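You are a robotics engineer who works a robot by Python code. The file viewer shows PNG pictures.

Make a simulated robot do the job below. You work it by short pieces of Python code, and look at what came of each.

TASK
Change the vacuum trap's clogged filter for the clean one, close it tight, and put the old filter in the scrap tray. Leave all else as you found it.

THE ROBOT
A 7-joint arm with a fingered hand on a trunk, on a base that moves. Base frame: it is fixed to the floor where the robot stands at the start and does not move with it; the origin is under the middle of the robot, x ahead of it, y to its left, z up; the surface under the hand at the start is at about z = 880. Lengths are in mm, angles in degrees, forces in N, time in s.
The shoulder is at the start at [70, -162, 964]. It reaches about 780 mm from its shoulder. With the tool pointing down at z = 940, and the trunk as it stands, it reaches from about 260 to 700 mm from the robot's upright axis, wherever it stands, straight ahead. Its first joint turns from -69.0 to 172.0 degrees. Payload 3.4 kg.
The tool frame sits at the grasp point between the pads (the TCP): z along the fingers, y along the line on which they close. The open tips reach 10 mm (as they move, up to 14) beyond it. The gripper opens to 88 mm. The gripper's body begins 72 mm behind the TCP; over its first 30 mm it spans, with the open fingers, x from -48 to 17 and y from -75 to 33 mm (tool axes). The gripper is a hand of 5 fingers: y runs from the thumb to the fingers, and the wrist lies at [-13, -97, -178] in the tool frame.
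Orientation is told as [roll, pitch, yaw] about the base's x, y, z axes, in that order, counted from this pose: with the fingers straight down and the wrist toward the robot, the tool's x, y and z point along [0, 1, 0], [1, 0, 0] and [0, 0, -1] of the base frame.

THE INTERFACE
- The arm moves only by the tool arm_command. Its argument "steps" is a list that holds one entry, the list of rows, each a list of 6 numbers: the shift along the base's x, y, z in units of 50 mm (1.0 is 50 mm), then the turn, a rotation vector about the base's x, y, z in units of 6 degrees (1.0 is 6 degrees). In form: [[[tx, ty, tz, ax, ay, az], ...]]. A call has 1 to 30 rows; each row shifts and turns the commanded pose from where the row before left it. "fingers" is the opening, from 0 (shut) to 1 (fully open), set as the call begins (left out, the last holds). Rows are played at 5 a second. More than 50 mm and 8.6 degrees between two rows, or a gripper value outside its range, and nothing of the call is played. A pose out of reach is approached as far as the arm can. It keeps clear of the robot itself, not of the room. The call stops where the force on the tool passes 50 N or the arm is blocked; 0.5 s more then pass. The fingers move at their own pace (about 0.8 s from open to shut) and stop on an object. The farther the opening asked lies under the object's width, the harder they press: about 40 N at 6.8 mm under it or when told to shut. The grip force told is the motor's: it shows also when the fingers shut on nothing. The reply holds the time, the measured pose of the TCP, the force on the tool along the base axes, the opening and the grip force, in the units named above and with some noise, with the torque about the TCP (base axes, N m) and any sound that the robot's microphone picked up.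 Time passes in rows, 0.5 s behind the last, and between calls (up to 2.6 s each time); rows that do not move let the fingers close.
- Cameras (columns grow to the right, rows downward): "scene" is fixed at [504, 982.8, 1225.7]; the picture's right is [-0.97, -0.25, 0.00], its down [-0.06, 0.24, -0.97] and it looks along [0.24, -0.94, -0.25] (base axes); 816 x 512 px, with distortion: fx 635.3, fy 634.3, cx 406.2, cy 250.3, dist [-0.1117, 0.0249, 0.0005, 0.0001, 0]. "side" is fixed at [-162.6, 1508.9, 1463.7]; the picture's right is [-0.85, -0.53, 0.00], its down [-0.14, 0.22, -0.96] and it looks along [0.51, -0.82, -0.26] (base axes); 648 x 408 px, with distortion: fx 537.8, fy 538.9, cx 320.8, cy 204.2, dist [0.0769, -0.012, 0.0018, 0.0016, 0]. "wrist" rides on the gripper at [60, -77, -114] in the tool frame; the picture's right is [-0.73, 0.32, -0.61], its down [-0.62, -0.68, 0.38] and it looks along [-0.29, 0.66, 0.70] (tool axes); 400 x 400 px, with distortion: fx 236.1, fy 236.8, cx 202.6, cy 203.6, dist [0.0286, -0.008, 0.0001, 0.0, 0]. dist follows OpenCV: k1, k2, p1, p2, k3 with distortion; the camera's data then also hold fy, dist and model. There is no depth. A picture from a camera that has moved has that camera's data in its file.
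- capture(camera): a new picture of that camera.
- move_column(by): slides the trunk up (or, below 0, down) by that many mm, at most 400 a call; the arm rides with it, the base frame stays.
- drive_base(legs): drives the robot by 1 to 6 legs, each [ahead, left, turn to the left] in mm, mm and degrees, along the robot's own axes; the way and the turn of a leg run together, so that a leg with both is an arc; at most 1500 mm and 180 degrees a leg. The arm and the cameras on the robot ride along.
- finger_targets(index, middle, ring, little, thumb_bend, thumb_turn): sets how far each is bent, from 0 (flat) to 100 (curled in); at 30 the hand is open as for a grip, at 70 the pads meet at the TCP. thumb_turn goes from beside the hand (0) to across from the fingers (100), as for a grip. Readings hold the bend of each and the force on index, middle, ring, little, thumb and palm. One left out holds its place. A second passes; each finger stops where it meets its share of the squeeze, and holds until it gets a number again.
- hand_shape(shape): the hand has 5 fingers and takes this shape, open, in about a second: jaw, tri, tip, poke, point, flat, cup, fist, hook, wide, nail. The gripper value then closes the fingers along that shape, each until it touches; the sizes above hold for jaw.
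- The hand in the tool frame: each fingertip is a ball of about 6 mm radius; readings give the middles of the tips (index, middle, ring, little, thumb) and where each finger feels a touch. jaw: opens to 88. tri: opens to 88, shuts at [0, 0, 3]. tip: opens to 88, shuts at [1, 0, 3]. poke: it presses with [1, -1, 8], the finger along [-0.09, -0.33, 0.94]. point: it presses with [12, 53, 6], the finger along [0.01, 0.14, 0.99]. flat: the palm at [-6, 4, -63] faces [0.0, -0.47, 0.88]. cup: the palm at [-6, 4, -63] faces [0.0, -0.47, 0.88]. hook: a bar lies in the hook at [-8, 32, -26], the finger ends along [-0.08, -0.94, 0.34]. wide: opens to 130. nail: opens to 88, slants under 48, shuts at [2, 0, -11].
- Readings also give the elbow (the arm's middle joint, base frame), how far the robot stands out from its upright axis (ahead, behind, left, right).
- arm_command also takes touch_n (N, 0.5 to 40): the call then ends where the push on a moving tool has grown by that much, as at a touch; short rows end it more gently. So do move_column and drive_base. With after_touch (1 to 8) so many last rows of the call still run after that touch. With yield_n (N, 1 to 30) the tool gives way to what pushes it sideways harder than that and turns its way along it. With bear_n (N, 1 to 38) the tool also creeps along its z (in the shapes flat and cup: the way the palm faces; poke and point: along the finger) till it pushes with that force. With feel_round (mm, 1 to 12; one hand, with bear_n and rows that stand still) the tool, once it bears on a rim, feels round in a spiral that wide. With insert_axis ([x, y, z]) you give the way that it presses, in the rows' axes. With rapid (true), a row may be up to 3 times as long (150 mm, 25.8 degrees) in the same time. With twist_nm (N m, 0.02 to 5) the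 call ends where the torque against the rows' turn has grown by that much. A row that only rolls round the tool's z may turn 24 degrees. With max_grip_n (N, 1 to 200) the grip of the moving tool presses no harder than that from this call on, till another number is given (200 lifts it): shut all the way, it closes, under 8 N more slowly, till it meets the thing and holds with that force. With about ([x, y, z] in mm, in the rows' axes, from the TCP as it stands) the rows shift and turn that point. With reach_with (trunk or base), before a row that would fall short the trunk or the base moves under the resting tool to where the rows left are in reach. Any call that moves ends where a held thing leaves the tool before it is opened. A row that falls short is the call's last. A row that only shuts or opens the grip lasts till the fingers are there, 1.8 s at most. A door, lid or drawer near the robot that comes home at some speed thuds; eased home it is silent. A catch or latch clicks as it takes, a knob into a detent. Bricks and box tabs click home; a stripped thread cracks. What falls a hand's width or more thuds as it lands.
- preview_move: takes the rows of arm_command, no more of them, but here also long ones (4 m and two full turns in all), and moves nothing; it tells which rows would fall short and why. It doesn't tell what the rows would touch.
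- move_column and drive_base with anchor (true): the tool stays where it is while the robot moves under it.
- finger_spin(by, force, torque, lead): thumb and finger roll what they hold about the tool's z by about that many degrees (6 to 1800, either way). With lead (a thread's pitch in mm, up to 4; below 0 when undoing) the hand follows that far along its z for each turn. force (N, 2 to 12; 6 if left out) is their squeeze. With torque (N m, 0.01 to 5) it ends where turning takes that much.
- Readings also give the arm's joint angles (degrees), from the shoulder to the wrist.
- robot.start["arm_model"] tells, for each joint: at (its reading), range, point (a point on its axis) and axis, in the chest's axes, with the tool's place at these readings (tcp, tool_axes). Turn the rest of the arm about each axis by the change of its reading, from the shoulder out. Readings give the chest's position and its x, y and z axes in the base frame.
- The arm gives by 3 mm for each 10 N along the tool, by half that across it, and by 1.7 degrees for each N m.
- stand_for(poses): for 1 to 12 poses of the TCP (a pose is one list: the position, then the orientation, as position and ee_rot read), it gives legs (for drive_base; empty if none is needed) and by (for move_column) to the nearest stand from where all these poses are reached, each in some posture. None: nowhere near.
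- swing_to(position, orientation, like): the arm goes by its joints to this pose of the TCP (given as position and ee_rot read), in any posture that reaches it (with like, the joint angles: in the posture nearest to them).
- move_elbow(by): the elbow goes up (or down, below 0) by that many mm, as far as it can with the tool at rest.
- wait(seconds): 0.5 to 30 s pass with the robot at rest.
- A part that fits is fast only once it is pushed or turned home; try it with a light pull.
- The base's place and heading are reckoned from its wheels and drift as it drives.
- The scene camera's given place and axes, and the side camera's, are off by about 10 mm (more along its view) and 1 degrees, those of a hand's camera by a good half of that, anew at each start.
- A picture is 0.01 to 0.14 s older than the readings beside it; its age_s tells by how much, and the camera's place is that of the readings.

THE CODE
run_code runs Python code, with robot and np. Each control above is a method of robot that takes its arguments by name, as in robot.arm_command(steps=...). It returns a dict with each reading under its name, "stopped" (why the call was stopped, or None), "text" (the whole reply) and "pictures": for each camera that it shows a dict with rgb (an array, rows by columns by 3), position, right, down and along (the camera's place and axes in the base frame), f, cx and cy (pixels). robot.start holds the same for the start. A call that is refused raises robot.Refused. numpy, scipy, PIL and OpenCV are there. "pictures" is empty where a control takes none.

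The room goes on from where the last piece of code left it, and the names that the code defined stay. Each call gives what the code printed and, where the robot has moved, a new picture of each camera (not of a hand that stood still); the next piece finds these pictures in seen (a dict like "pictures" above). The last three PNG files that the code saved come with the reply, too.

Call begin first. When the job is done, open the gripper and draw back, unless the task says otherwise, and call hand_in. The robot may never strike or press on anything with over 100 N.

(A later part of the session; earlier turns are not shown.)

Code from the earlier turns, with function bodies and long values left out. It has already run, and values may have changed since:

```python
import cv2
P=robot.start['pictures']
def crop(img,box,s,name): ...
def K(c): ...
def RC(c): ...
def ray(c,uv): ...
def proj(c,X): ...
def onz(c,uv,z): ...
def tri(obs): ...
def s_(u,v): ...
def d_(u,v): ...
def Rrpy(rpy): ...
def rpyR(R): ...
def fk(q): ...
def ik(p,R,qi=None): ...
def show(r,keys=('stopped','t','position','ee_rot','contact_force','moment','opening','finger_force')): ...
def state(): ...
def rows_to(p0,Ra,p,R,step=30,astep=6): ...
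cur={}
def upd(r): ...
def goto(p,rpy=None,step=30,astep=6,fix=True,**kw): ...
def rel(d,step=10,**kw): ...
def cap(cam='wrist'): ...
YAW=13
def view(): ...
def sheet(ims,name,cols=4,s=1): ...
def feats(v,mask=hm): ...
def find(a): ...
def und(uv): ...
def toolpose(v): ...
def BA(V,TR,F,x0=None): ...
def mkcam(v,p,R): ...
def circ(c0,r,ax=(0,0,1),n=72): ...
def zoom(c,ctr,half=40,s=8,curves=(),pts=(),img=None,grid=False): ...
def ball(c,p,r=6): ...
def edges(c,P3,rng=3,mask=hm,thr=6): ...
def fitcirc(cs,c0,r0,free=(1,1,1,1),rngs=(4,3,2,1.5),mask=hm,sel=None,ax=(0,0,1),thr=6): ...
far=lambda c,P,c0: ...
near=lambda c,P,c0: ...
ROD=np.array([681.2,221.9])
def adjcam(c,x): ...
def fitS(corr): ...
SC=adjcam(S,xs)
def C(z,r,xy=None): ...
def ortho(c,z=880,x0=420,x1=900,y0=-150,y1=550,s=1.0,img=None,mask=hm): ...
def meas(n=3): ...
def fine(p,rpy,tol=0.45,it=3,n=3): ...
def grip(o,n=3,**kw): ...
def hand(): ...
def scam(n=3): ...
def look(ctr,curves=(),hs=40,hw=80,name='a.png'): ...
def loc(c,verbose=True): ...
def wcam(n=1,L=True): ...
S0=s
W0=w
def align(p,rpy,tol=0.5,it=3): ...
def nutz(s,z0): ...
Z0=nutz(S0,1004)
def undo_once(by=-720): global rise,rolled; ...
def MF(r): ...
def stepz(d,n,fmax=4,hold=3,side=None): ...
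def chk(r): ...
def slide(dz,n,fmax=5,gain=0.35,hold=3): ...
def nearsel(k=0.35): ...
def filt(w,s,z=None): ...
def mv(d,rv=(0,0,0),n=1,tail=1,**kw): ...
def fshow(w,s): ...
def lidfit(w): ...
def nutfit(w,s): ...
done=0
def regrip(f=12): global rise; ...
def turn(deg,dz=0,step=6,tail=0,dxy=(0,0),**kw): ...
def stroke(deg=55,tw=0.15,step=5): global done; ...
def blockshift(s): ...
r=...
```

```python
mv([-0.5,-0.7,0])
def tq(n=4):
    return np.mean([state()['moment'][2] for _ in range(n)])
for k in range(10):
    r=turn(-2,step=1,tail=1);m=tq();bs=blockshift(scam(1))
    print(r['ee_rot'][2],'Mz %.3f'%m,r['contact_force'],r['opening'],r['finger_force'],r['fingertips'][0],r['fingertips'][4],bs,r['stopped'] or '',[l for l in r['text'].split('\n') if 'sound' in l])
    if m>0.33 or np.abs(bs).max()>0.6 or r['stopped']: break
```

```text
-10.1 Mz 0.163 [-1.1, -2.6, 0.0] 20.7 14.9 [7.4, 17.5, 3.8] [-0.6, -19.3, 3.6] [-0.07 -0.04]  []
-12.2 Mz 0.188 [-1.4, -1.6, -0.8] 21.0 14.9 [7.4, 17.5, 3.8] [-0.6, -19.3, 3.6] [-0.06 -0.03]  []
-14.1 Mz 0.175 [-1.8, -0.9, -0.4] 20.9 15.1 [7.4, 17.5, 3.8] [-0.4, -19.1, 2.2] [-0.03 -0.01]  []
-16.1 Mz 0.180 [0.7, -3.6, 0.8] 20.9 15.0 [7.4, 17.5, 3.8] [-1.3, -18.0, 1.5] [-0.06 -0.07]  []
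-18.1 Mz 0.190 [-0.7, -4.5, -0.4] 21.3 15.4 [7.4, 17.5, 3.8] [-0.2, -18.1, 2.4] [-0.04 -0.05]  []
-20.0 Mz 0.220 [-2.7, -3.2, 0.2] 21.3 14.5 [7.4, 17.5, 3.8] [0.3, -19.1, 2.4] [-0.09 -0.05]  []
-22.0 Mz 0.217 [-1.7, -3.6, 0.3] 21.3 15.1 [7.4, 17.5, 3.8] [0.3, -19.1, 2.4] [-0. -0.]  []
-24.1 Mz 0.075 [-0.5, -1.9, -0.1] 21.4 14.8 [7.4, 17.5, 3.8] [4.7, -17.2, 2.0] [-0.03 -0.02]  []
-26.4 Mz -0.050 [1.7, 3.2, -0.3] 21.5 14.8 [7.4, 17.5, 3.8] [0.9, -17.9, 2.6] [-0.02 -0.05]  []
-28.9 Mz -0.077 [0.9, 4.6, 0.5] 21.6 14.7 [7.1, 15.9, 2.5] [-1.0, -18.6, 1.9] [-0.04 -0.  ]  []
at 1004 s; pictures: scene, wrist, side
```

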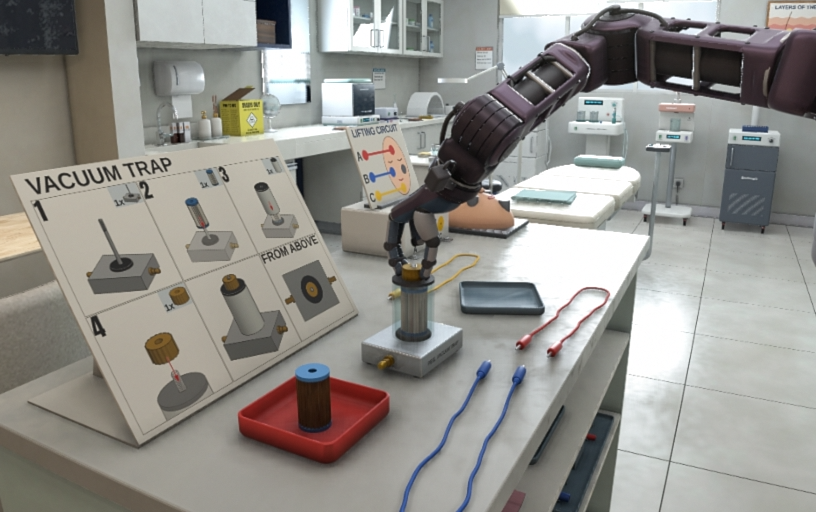

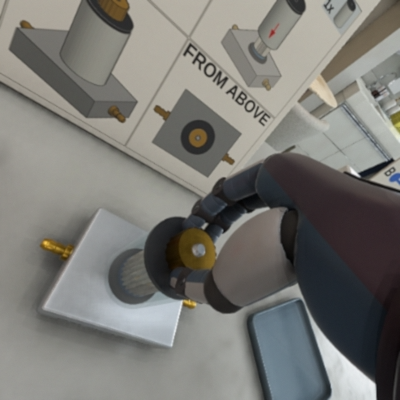

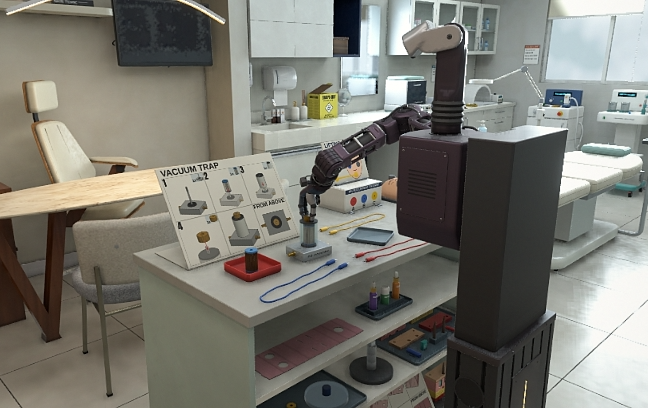

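```python
print(cur['r']['text'])
KNOWN=set(robot.start.keys())|{'mean force','touch',"joints allow a turn about the tool's z of"}
def odd(r):
    o={k:v for k,v in r.items() if k not in KNOWN}
    if o: print('EXTRA',o)
_upd=upd
def upd(r):
    odd(r);return _upd(r)
def state():
    r=robot.wait(seconds=0.5);odd(r);return r
grip(44/88,3);turn(YAW-cur['r']['ee_rot'][2],tail=1,step=8)
w=align([681.1,221.8,999.3],[0,0,YAW],it=2);s=scam(6);print('rise',nutz(s,Z0)-Z0,'Mz free',tq())
WT1=w;ST1=s
sheet([zoom(x,(413,272),24,13,grid=True) for x in (S0,s)]+[zoom(x,(188,252),39,8,grid=True) for x in (W0,w)],'b.png',2)
```

```text
t: 1001.8
position: [682.0, 222.4, 997.7]
ee_rot: [0.1, -0.1, -28.9]
contact_force: [0.9, 4.6, 0.5]
moment: [0.01, -0.01, -0.09]
opening: 21.6
finger_force: 14.7
shape: tri
bend: [61.0, 61.0, 100.0, 100.0, 59.0, 100.0]
finger forces: [7.7, 7.8, 0.0, 0.1, 14.2, 0.1]
fingertips: [[7.1, 15.9, 2.5], [-7.9, 15.7, 3.3], [-20.6, -2.4, -54.8], [-31.3, -4.6, -59.2], [-1.0, -18.6, 1.9]]
touch: [[5.3, 12.5, 3.1], [-5.8, 12.6, 2.2], -, -, [-0.6, -14.6, 1.8]]
joint angles: [102.0, 30.0, -117.7, 104.9, 55.3, -70.3, 103.1]
elbow: [438.3, 67.7, 1280.6]
joints allow a turn about the tool's z of: [70.0, -50.0]
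trunk travel left (down, up): [-719.0, 221.0]
robot x, y, heading: [165.0, 431.0, -12.2]
stands out: [595.0, 261.0, 261.0, 365.0]
chest position: [165.7, 428.5, 1232.6]
chest axes: [[0.9774, -0.2114, -0.0012], [0.2114, 0.9774, 0.0003], [0.0011, -0.0006, 1.0]]
loc 142 [-0.42  0.44  0.31  0.04  0.11  0.09] tp [679.56 220.93 998.19] rpy [ 0.11 -0.06 12.78]
loc 140 [-0.42  0.38  0.92 -0.03  0.02  0.08] tp [681.1  222.01 998.86] rpy [ 0.14  0.01 12.75]
rise -0.026909115408216167 Mz free 0.0075
at 1011 s; pictures: scene, wrist, side, b.png
```

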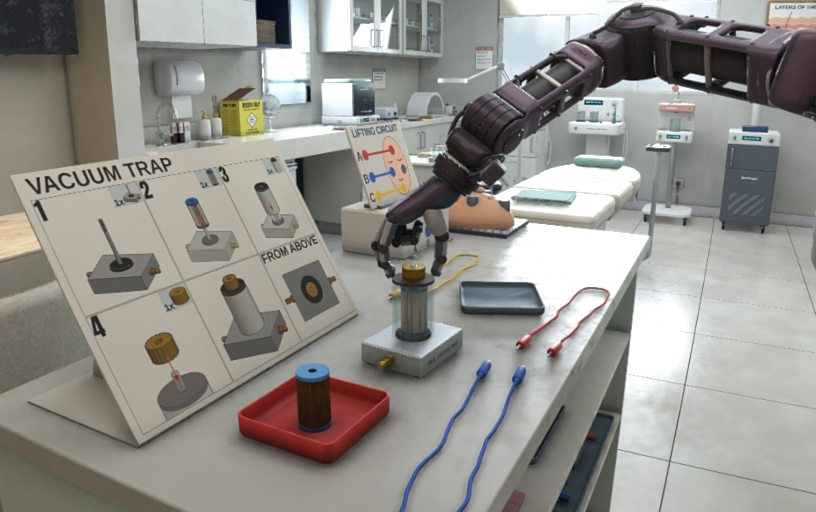

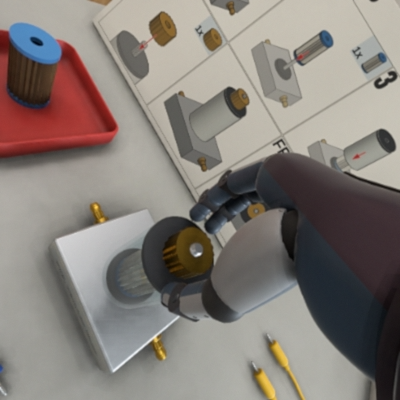

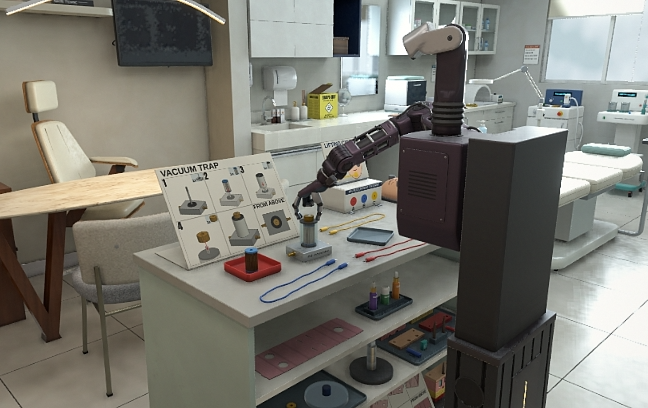

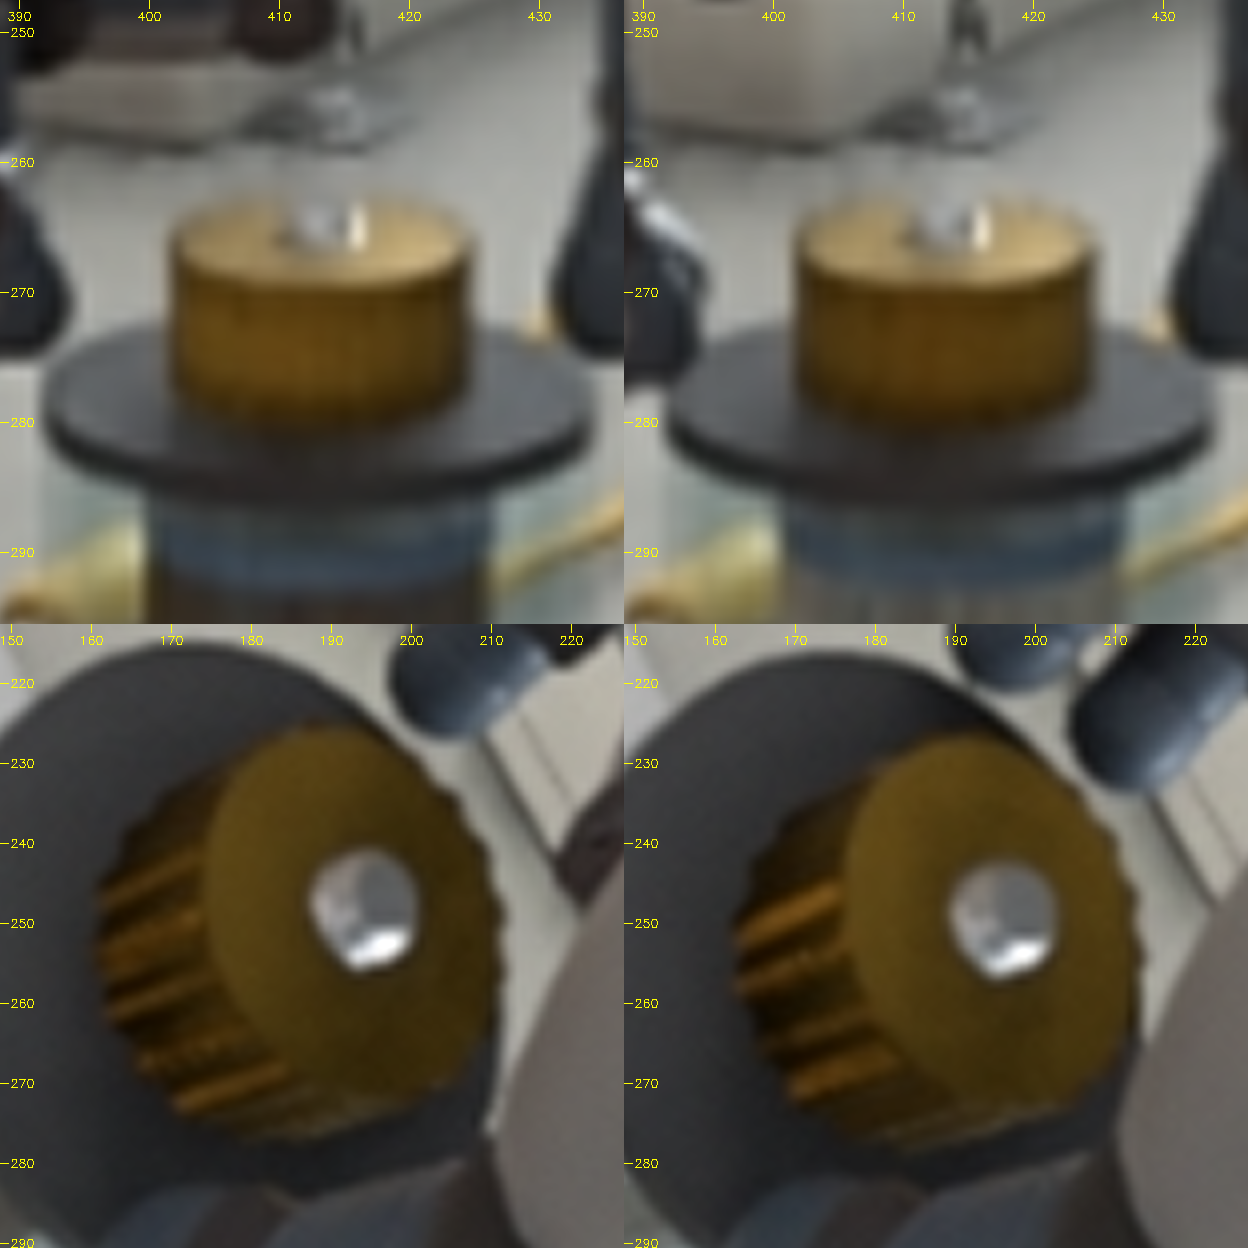

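```python
mv([0,0,0.9])
r=grip(0,7,max_grip_n=24);hand();m0=tq();print('Mz',m0)
wa_=cap()
for k in range(8):
    r=turn(-2,step=1,tail=1,dxy=(-0.03,-0.03));m=tq(3);bs=blockshift(scam(1))
    print(r['ee_rot'][2],'Mz %.3f'%m,r['contact_force'],r['opening'],r['finger_force'],r['fingertips'][0],r['fingertips'][4],bs,r['stopped'] or '')
    if m>0.29 or np.abs(bs).max()>0.6 or r['stopped'] or m<m0-0.06: break
    m0=max(m0,m)
wb2=cap()
sheet([zoom(x,(188,252),39,8,grid=True) for x in (wa_,wb2)],'b.png',2)
```

```text
{'opening': 20.1, 'finger_force': 16.8, 'finger forces': [8.1, 6.0, 0.0, 0.0, 14.7, 0.1], 'fingertips': [[7.7, 15.7, 2.8], [-9.2, 14.0, 3.2], [-20.8, -6.1, -52.6], [-30.9, -4.9, -58.0], [-1.0, -19.0, 2.5]], 'contact_force': [-0.5, -1.5, -0.4], 'moment': [0.02, -0.03, -0.06]}
Mz 0.0
11.1 Mz 0.073 [1.6, -0.8, -0.4] 20.0 17.0 [7.1, 16.2, 2.7] [-0.2, -19.7, 2.7] [-0.07 -0.03] 
9.3 Mz 0.123 [0.6, -0.1, 1.0] 19.4 24.1 [6.2, 15.8, 3.4] [-2.1, -18.9, 1.5] [-0.02 -0.02] 
7.4 Mz 0.047 [-1.5, -0.3, 1.0] 19.3 24.5 [6.2, 15.8, 3.4] [-2.5, -18.9, 1.8] [-0.07 -0.06]
at 1022 s; pictures: scene, wrist, side, b.png
```

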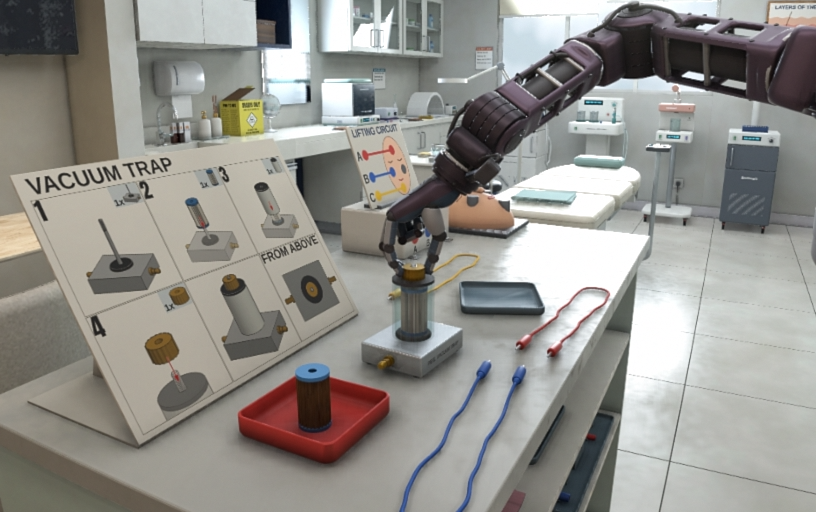

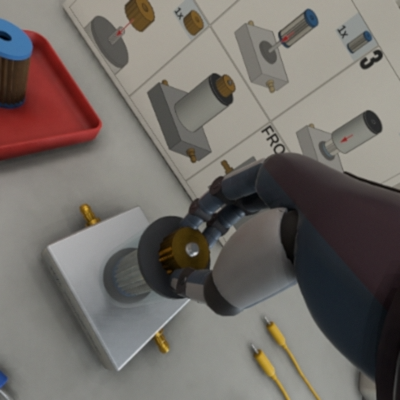

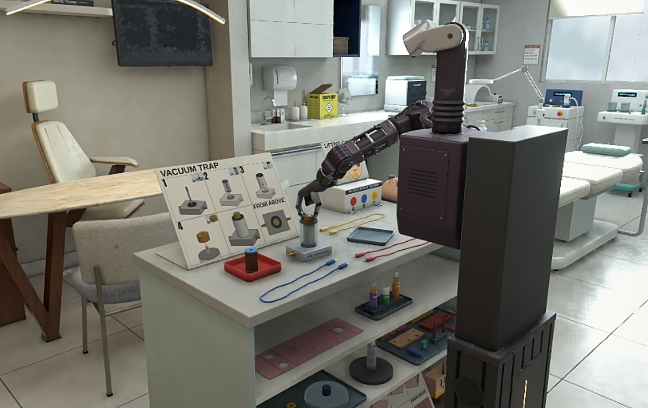

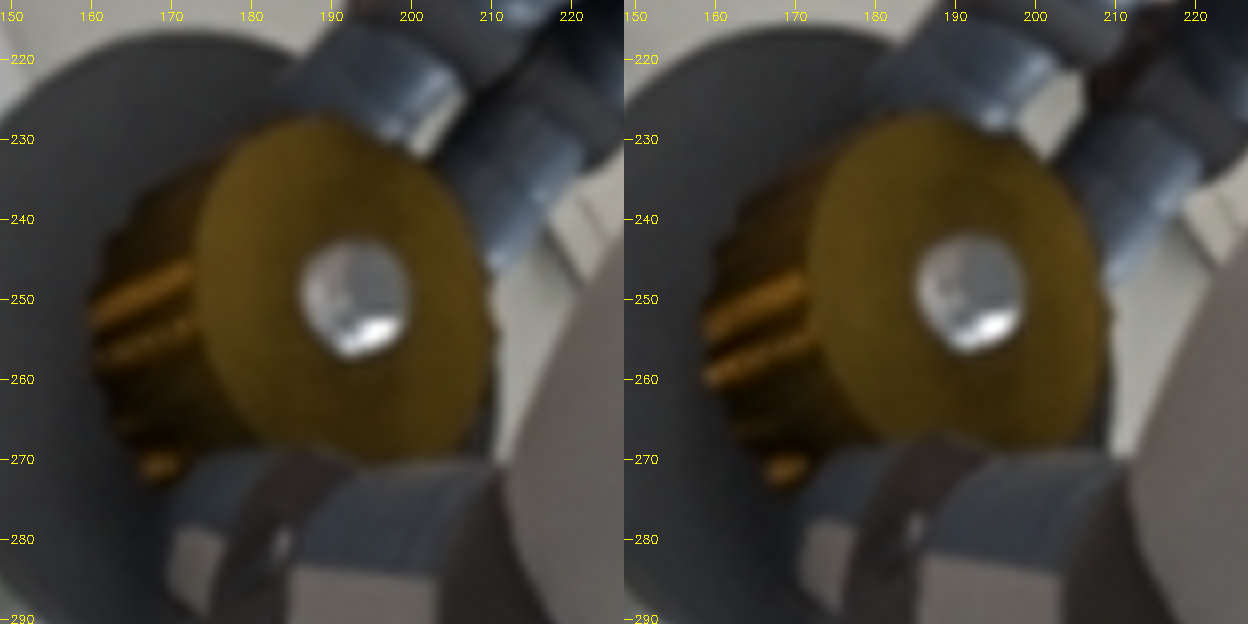

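```python
print('Mz',tq())
r=turn(-24,step=1,tail=2,twist_nm=0.25,dxy=(-0.3,-0.3));print(r['text']);print('Mz',tq(),blockshift(scam(2)))
wb3=cap()
sheet([zoom(x,(188,252),39,8,grid=True) for x in (wb2,wb3)],'b.png',2)
```

```text
Mz 0.085
EXTRA {'stopped in row 26': 'the held thing left the tool; the commanded pose is now the measured one'}
t: 1031.4
position: [679.1, 212.9, 1002.3]
ee_rot: [-0.4, -0.1, -17.5]
contact_force: [-4.8, -9.3, 0.3]
mean force: [-8.83, -7.69, 2.71]
moment: [-0.03, 0.06, -0.01]
opening: 0.1
finger_force: 24.2
shape: tri
bend: [71.0, 72.0, 95.0, 96.0, 70.0, 100.0]
finger forces: [14.0, 0.0, 0.0, 0.0, 0.1, 0.0]
fingertips: [[6.6, 1.1, 3.0], [-6.8, -1.6, 2.7], [-21.7, -6.1, -46.9], [-30.2, -6.8, -52.2], [1.3, -2.6, 1.3]]
touch: [[7.8, 0.8, 5.5], -, -, -, -]
joint angles: [104.4, 33.5, -120.1, 106.3, 54.5, -61.6, 92.5]
elbow: [427.2, 55.6, 1285.3]
joints allow a turn about the tool's z of: [80.0, -40.0]
trunk travel left (down, up): [-718.0, 222.0]
robot x, y, heading: [165.0, 431.0, -12.2]
stands out: [584.0, 261.0, 261.0, 388.0]
chest position: [163.2, 424.7, 1231.5]
chest axes: [[0.9774, -0.2116, -0.0001], [0.2116, 0.9774, 0.004], [-0.0007, -0.0039, 1.0]]
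stopped in row 26: the held thing left the tool; the commanded pose is now the measured one
Mz 0.01 [-3.02  1.42]
at 1033 s; pictures: scene, wrist, side, b.png
```

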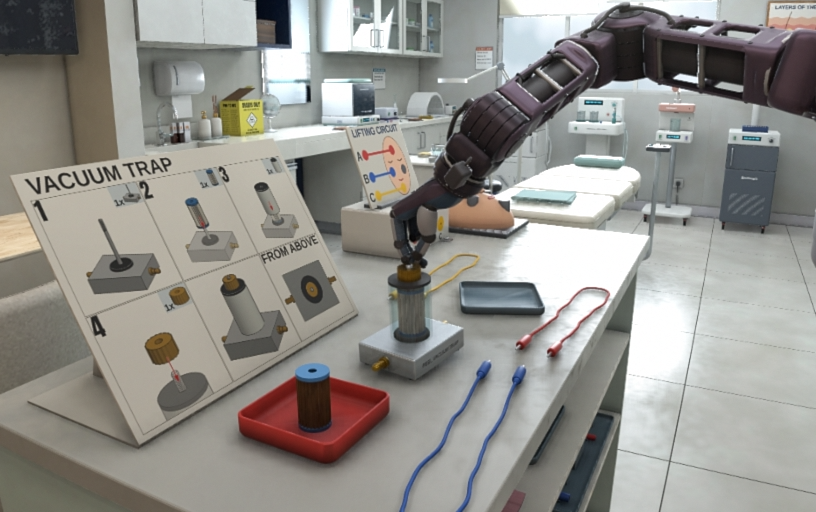

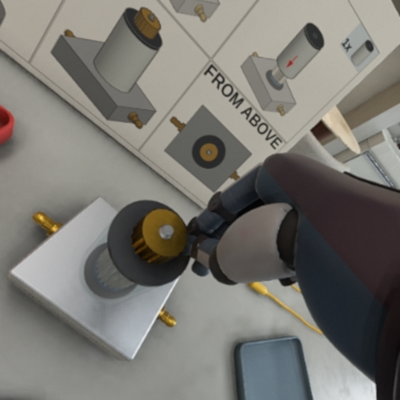

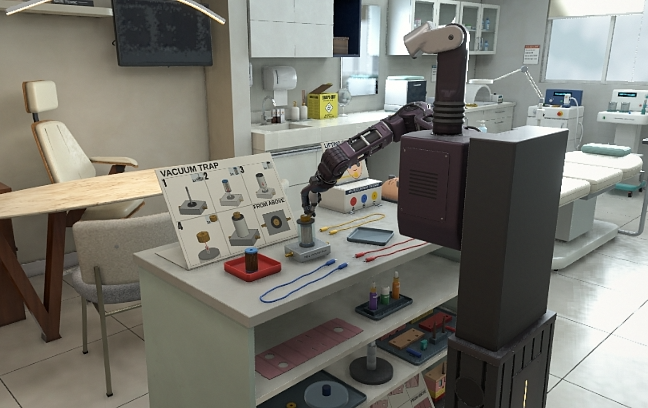

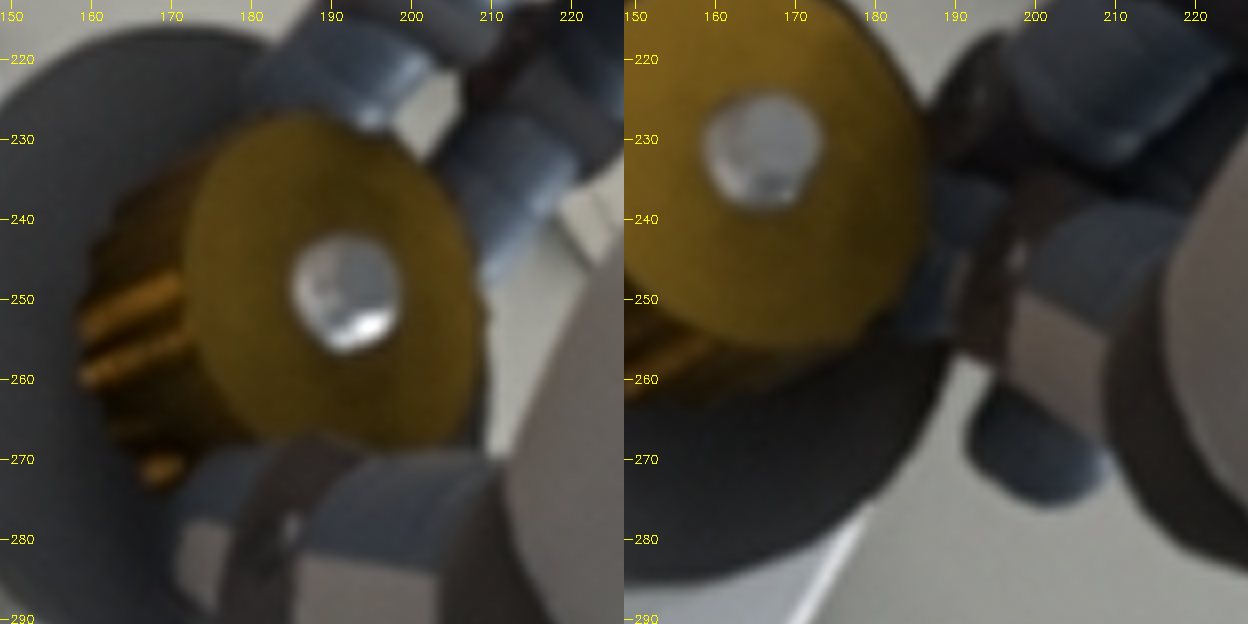

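```python
meas(2);print(cur['p'],cur['F'])
s_t=scam()
d=np.r_[cur['F'][:2],0];d/=np.linalg.norm(d)
for k in range(7):
    r=mv(d*3,n=5,tail=2);print(r['position'],MF(r),r['finger forces'],blockshift(scam(1)))
    if np.linalg.norm(MF(r))<0.8: break
mv(d*4,n=3)
s=scam()
sheet([zoom(x,(413,315),70,4,grid=True) for x in (S0,s_t,s)],'b.png',3)
```

```text
[ 679.8  212.7 1000.9] [-3.15 -9.75  0.25]
[679.0, 209.8, 1000.8] [-2.99 -9.16 -0.57] [0.0, 0.0, 0.0, 0.0, 0.1, 0.1] [-2.49  1.54]
[678.1, 208.0, 999.9] [-3.84 -7.76 -2.82] [0.0, 0.1, 0.0, 0.1, 0.0, 0.0] [-1.56  1.72]
[676.6, 206.5, 1000.3] [-1.96 -7.57 -2.6 ] [0.1, 0.0, 0.1, 0.1, 0.1, 0.0] [-1.04  1.79]
[677.6, 205.2, 1000.7] [-0.54 -3.22 -1.79] [0.0, 0.1, 0.1, 0.1, 0.0, 0.1] [-1.02  1.81]
[676.2, 204.2, 1000.8] [ 0.1  -0.31  0.09] [0.0, 0.1, 0.1, 0.0, 0.1, 0.1] [-1.02  1.79]
at 1043 s; pictures: scene, wrist, side, b.png
```

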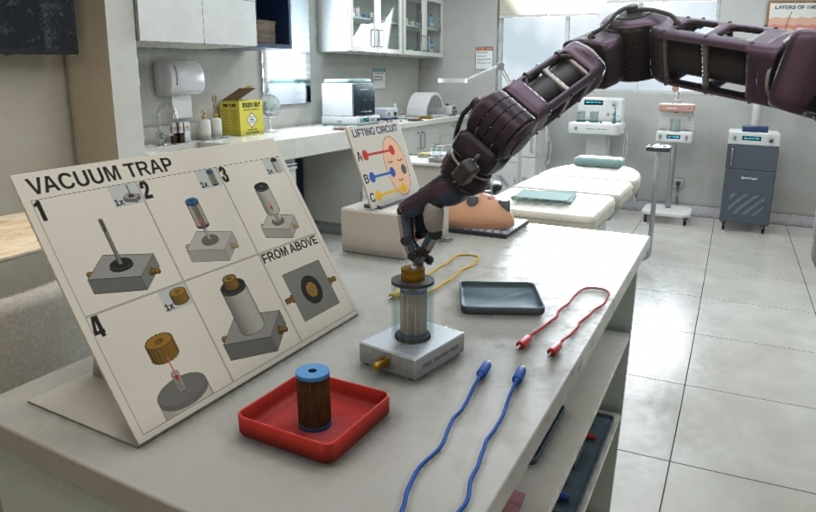

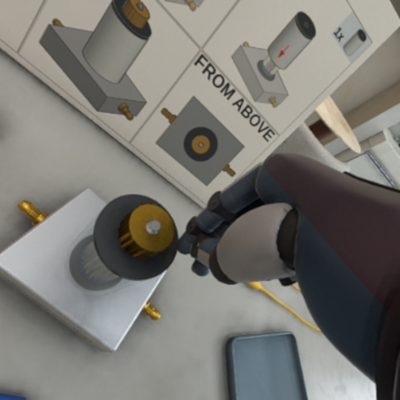

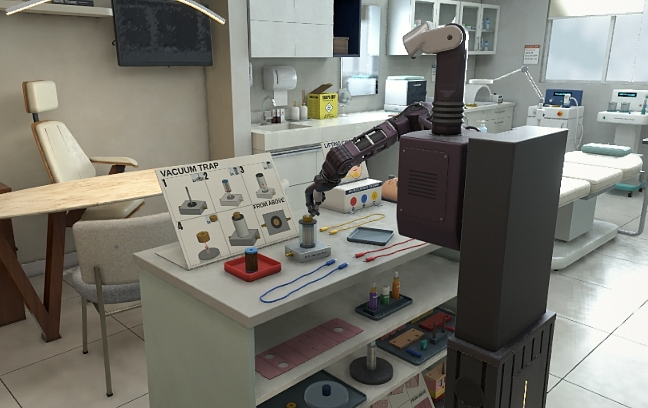

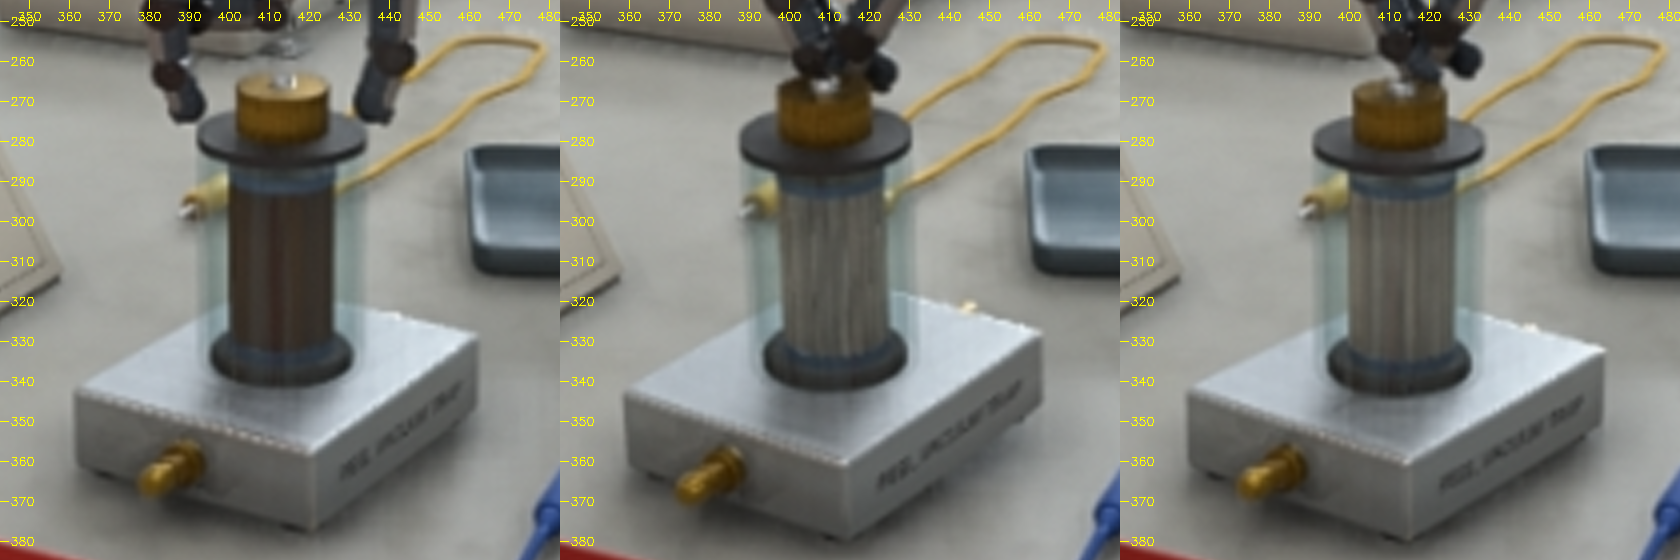

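```python
chk(rel([0,0,40],step=6,touch_n=3))
grip(46/88,3,max_grip_n=15)
chk(goto([682,228,1045],[0,0,YAW],fix=False,step=10))
w1=wcam();s=scam(6)
fl=fitcirc([w1],[683,229,1004.2],14.2,free=(1,1,0,1),rngs=(6,4,2,1.5));print(fl)
chk(goto([*fl[0][:2],1020],[0,0,YAW],fix=False,step=6));w2=wcam()
fl=fitcirc([w1,w2],[*fl[0][:2],1004.2],14.2,free=(1,1,0,1));print(fl, fitcirc([w1,w2],[*fl[0][:2],988.5],27.3,free=(1,1,0,1)))
ROD0=ROD.copy();ROD=fl[0][:2].copy();print('shift',ROD-ROD0,'rise',nutz(s,Z0)-Z0)
def blk(c,uvs): return np.array([onz(c,uv,909) for uv in uvs])
sheet([zoom(s,(413,300),64,5,[C(1004.2,14.5),C(988.5,27)],grid=True),zoom(w1,(100,295),80,4,[C(1004.2,14.5),C(988.5,27)],grid=True)],'b.png',2)
print(blk(SC,[(361.3,342.3),(420.7,357.7),(462,328.3)]),blk(SC,[(359.6,343.2),(414.6,360.4),(464.3,332)]))
```

```text
loc 194 [ 0.23 -0.01 -0.08 -0.01 -0.    0.08] tp [ 683.41  227.85 1044.33] rpy [-0.25  0.2  12.99]
(array([ 682.18,  227.83, 1004.2 ,   15.34]), 0.28, 48)
loc 158 [ 0.53 -0.13 -0.46 -0.05  0.06  0.08] tp [ 682.41  228.44 1019.1 ] rpy [ 0.31 -0.15 12.97]
(array([ 680.67,  228.32, 1004.2 ,   14.05]), 0.13, 126) (array([680.47, 228.19, 988.5 ,  27.47]), 0.24, 107)
shift [-0.53  6.42] rise -0.07914209028399455
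[[740.69 262.12 909.  ]
 [656.08 291.38 909.  ]
 [622.14 185.1  909.  ]] [[741.92 265.44 909.  ]
 [661.53 300.66 909.  ]
 [617.08 197.64 909.  ]]
at 1051 s; pictures: scene, wrist, side, b.png
```

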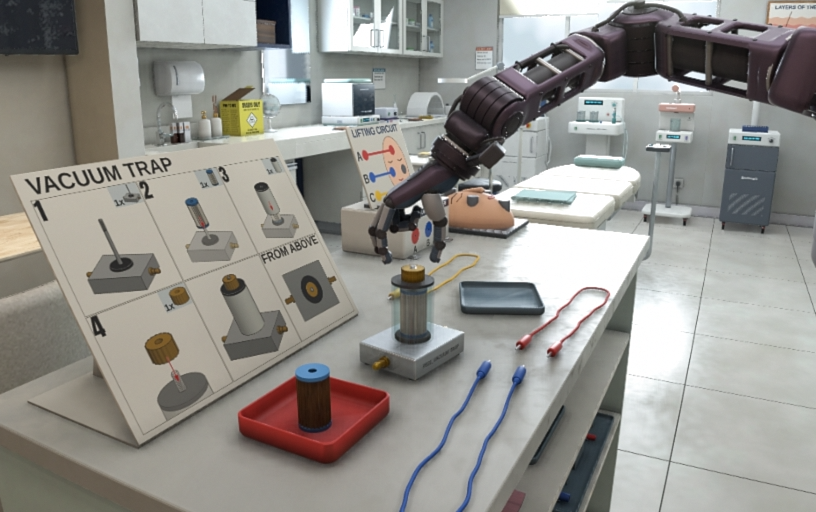

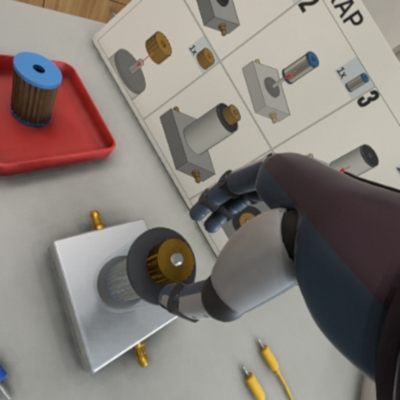

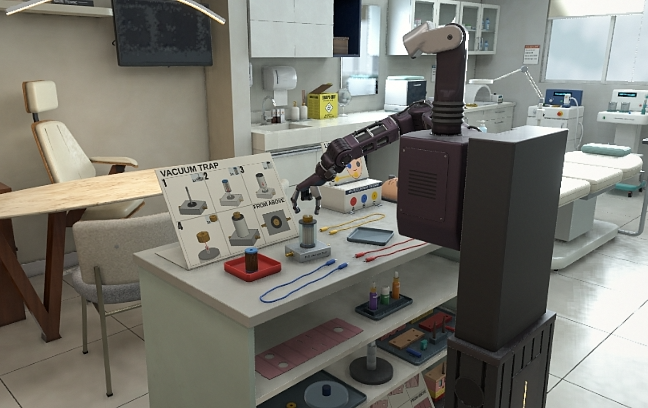

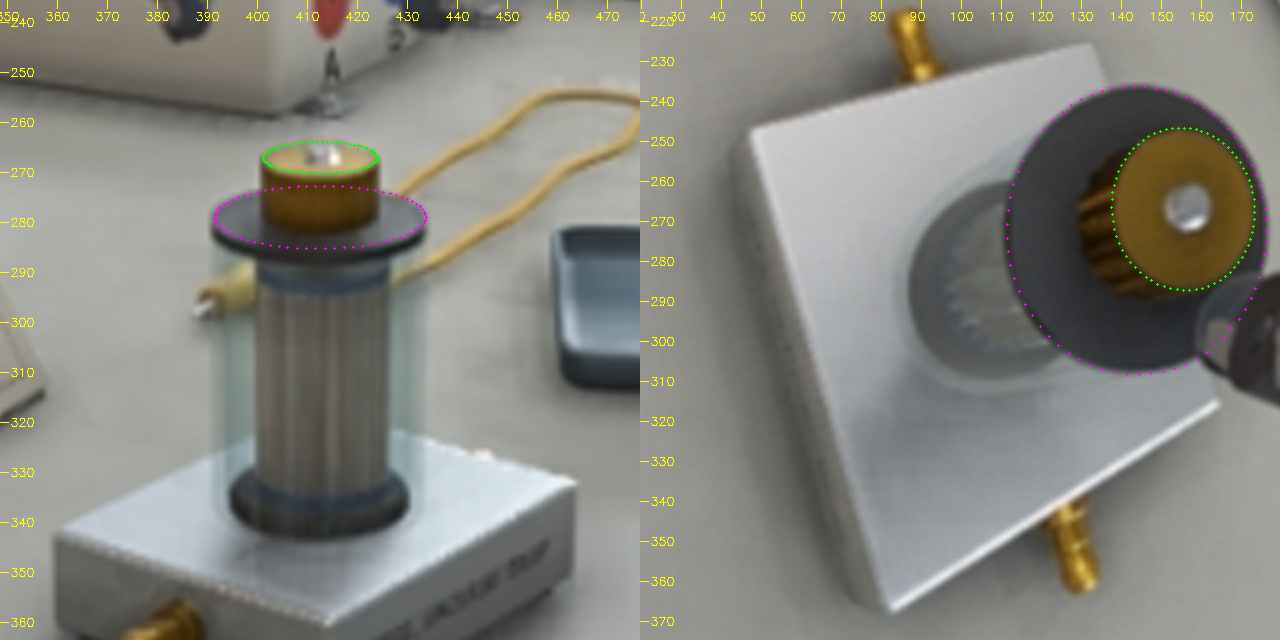

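```python
chk(rel(np.array([*ROD,1000])-w2['tp'],step=4,touch_n=3))
w=align([ROD[0]-0.1,ROD[1]-0.1,999.6],[0,0,YAW],it=2)
WK0=w
r=grip(0,8,max_grip_n=14);hand();print('Mz',tq())
r=turn(-10,step=1.25,tail=0,twist_nm=0.14);show(r);m=tq(3);print('Mz',m)
hand()
grip(46/88,3);turn(YAW-cur['r']['ee_rot'][2],tail=1)
w=align(WK0['tp'],rpyR(WK0['tR']),it=1);WK1=w
sheet([zoom(x,proj(x,[*ROD,998])[0],39,8,[circ([*ROD,988.5],15,n=24)],grid=True) for x in (WK0,WK1)],'b.png',2)
```

```text
loc 138 [-0.14 -0.1  -0.13 -0.04  0.04  0.12] tp [ 681.37  227.12 1000.32] rpy [ 0.33 -0.13 13.01]
loc 132 [ 0.07 -0.55 -0.3  -0.11  0.11  0.06] tp [ 681.43  229.06 1000.66] rpy [-0.1  -0.13 12.95]
loc 128 [ 0.34  0.48 -0.27 -0.07  0.    0.05] tp [679.82 228.11 999.2 ] rpy [-0.02  0.42 13.  ]
{'opening': 20.3, 'finger_force': 14.0, 'finger forces': [7.8, 6.6, 0.1, 0.1, 12.9, 0.1], 'fingertips': [[8.1, 15.7, 2.9], [-7.1, 16.9, 2.7], [-20.4, -5.0, -55.1], [-30.8, -4.5, -58.6], [0.1, -18.7, 1.1]], 'contact_force': [1.3, -0.5, -0.3], 'moment': [-0.01, -0.03, 0.03]}
Mz 0.005
EXTRA {'stopped in row 7': 'the torque grew by the amount asked; the commanded pose is now the measured one'}
{'stopped': 'stopped in row 7: the torque grew by the amount asked; the commanded pose is now the measured one', 't': 1062.3, 'position': [680.1, 228.0, 998.8], 'ee_rot': [0.1, 0.3, 6.8], 'contact_force': [0.2, -2.8, -0.6], 'moment': [0.0, -0.04, 0.15], 'opening': 20.4, 'finger_force': 14.2}
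Mz 0.14333333333333334
{'opening': 20.4, 'finger_force': 14.2, 'finger forces': [7.3, 6.2, 0.0, 0.1, 15.0, 0.0], 'fingertips': [[7.3, 16.2, 2.9], [-7.1, 16.9, 2.7], [-20.7, -4.0, -54.7], [-30.8, -4.5, -58.6], [-0.2, -19.1, 1.9]], 'contact_force': [0.2, -2.8, -0.6], 'moment': [0.0, -0.04, 0.15]}
loc 125 [ 0.73  0.33 -0.24 -0.01  0.07  0.09] tp [681.59 229.09 998.55] rpy [-0.25  0.25 13.01]
loc 127 [0.37 0.16 0.28 0.04 0.03 0.  ] tp [679.13 227.7  999.23] rpy [ 0.34  0.33 12.91]
at 1068 s; pictures: scene, wrist, side, b.png
```

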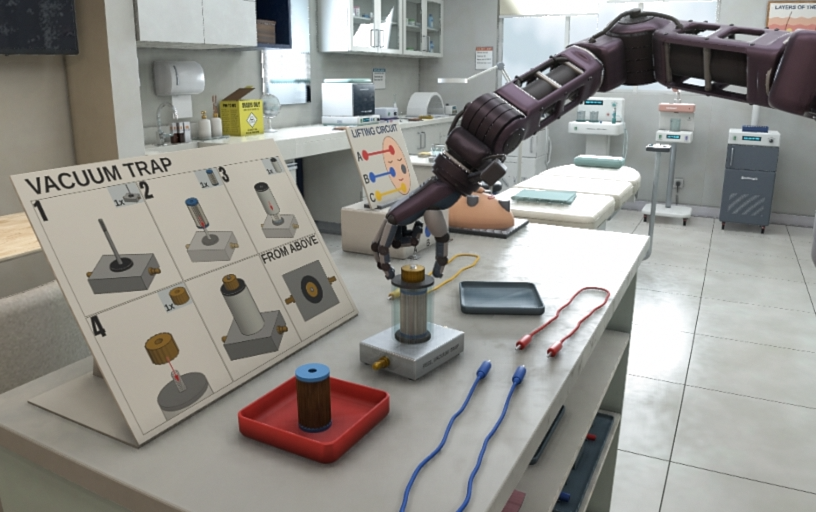

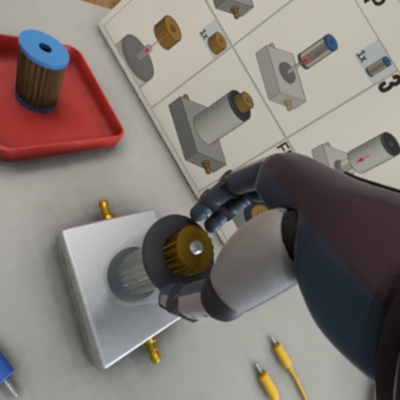

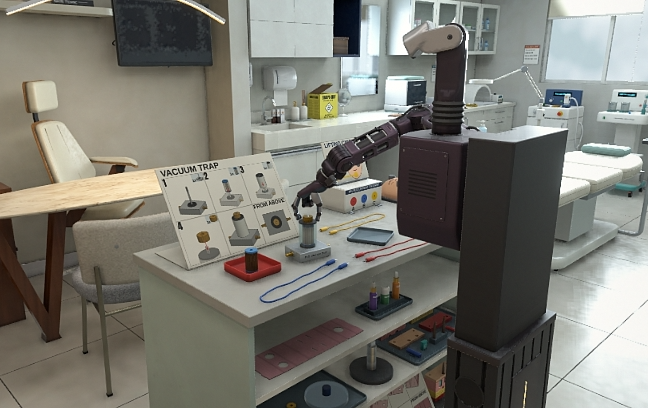

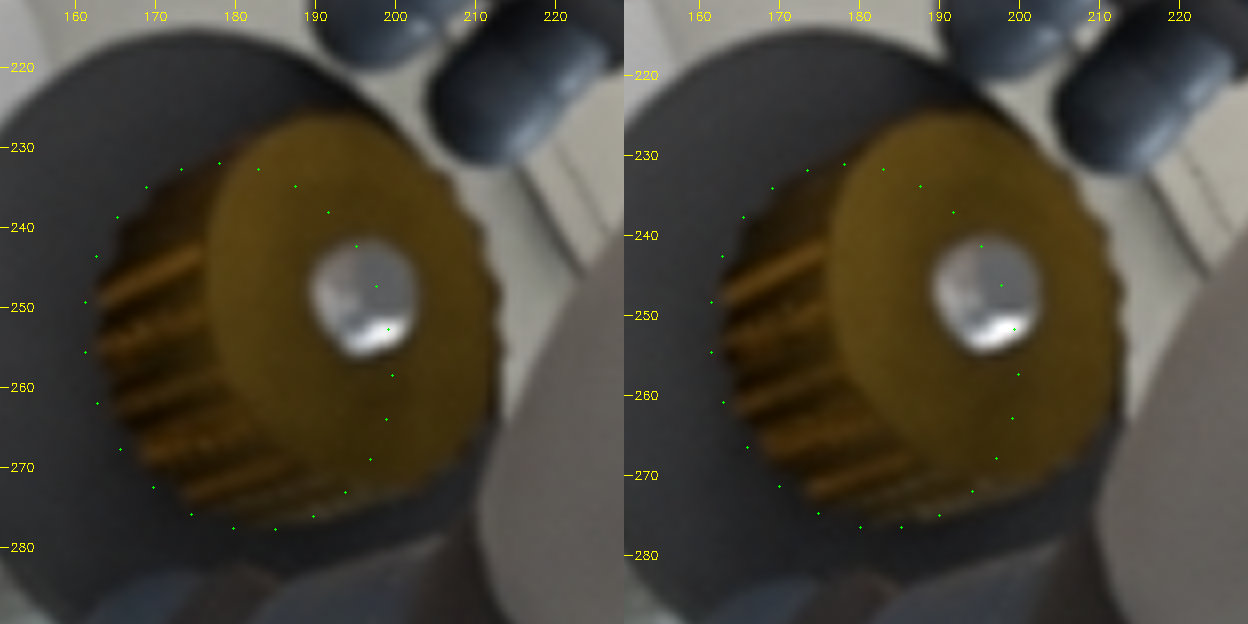

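```python
chk(rel([0,0,40],step=6,touch_n=4))
grip(1.0,3,max_grip_n=200)
chk(goto([640,200,1130],[0,0,YAW],fix=False,step=20))
wf=wcam()
chk(goto([540,130,1230],[0,0,YAW],fix=False,step=25))
s=scam(5);print('rise',nutz(s,Z0)-Z0)
a=P['scene']['rgb'][120:512,0:680];b=s['rgb'][120:512,0:680]
sheet([a,b],'a.png',1,1.6)
sheet([zoom(x,(413,315),70,5,grid=True) for x in (S0,s)],'b.png',2)
crop(wf['rgb'],(0,0,400,400),2.2,'c.png')
```

```text
loc 265 [-0.02  0.05  0.45 -0.09 -0.04 -0.09] tp [ 639.21  199.27 1130.02] rpy [-0.2   0.08 12.84]
rise -0.07880307526477281
at 1080 s; pictures: scene, wrist, side, a.png, b.png, c.png
```

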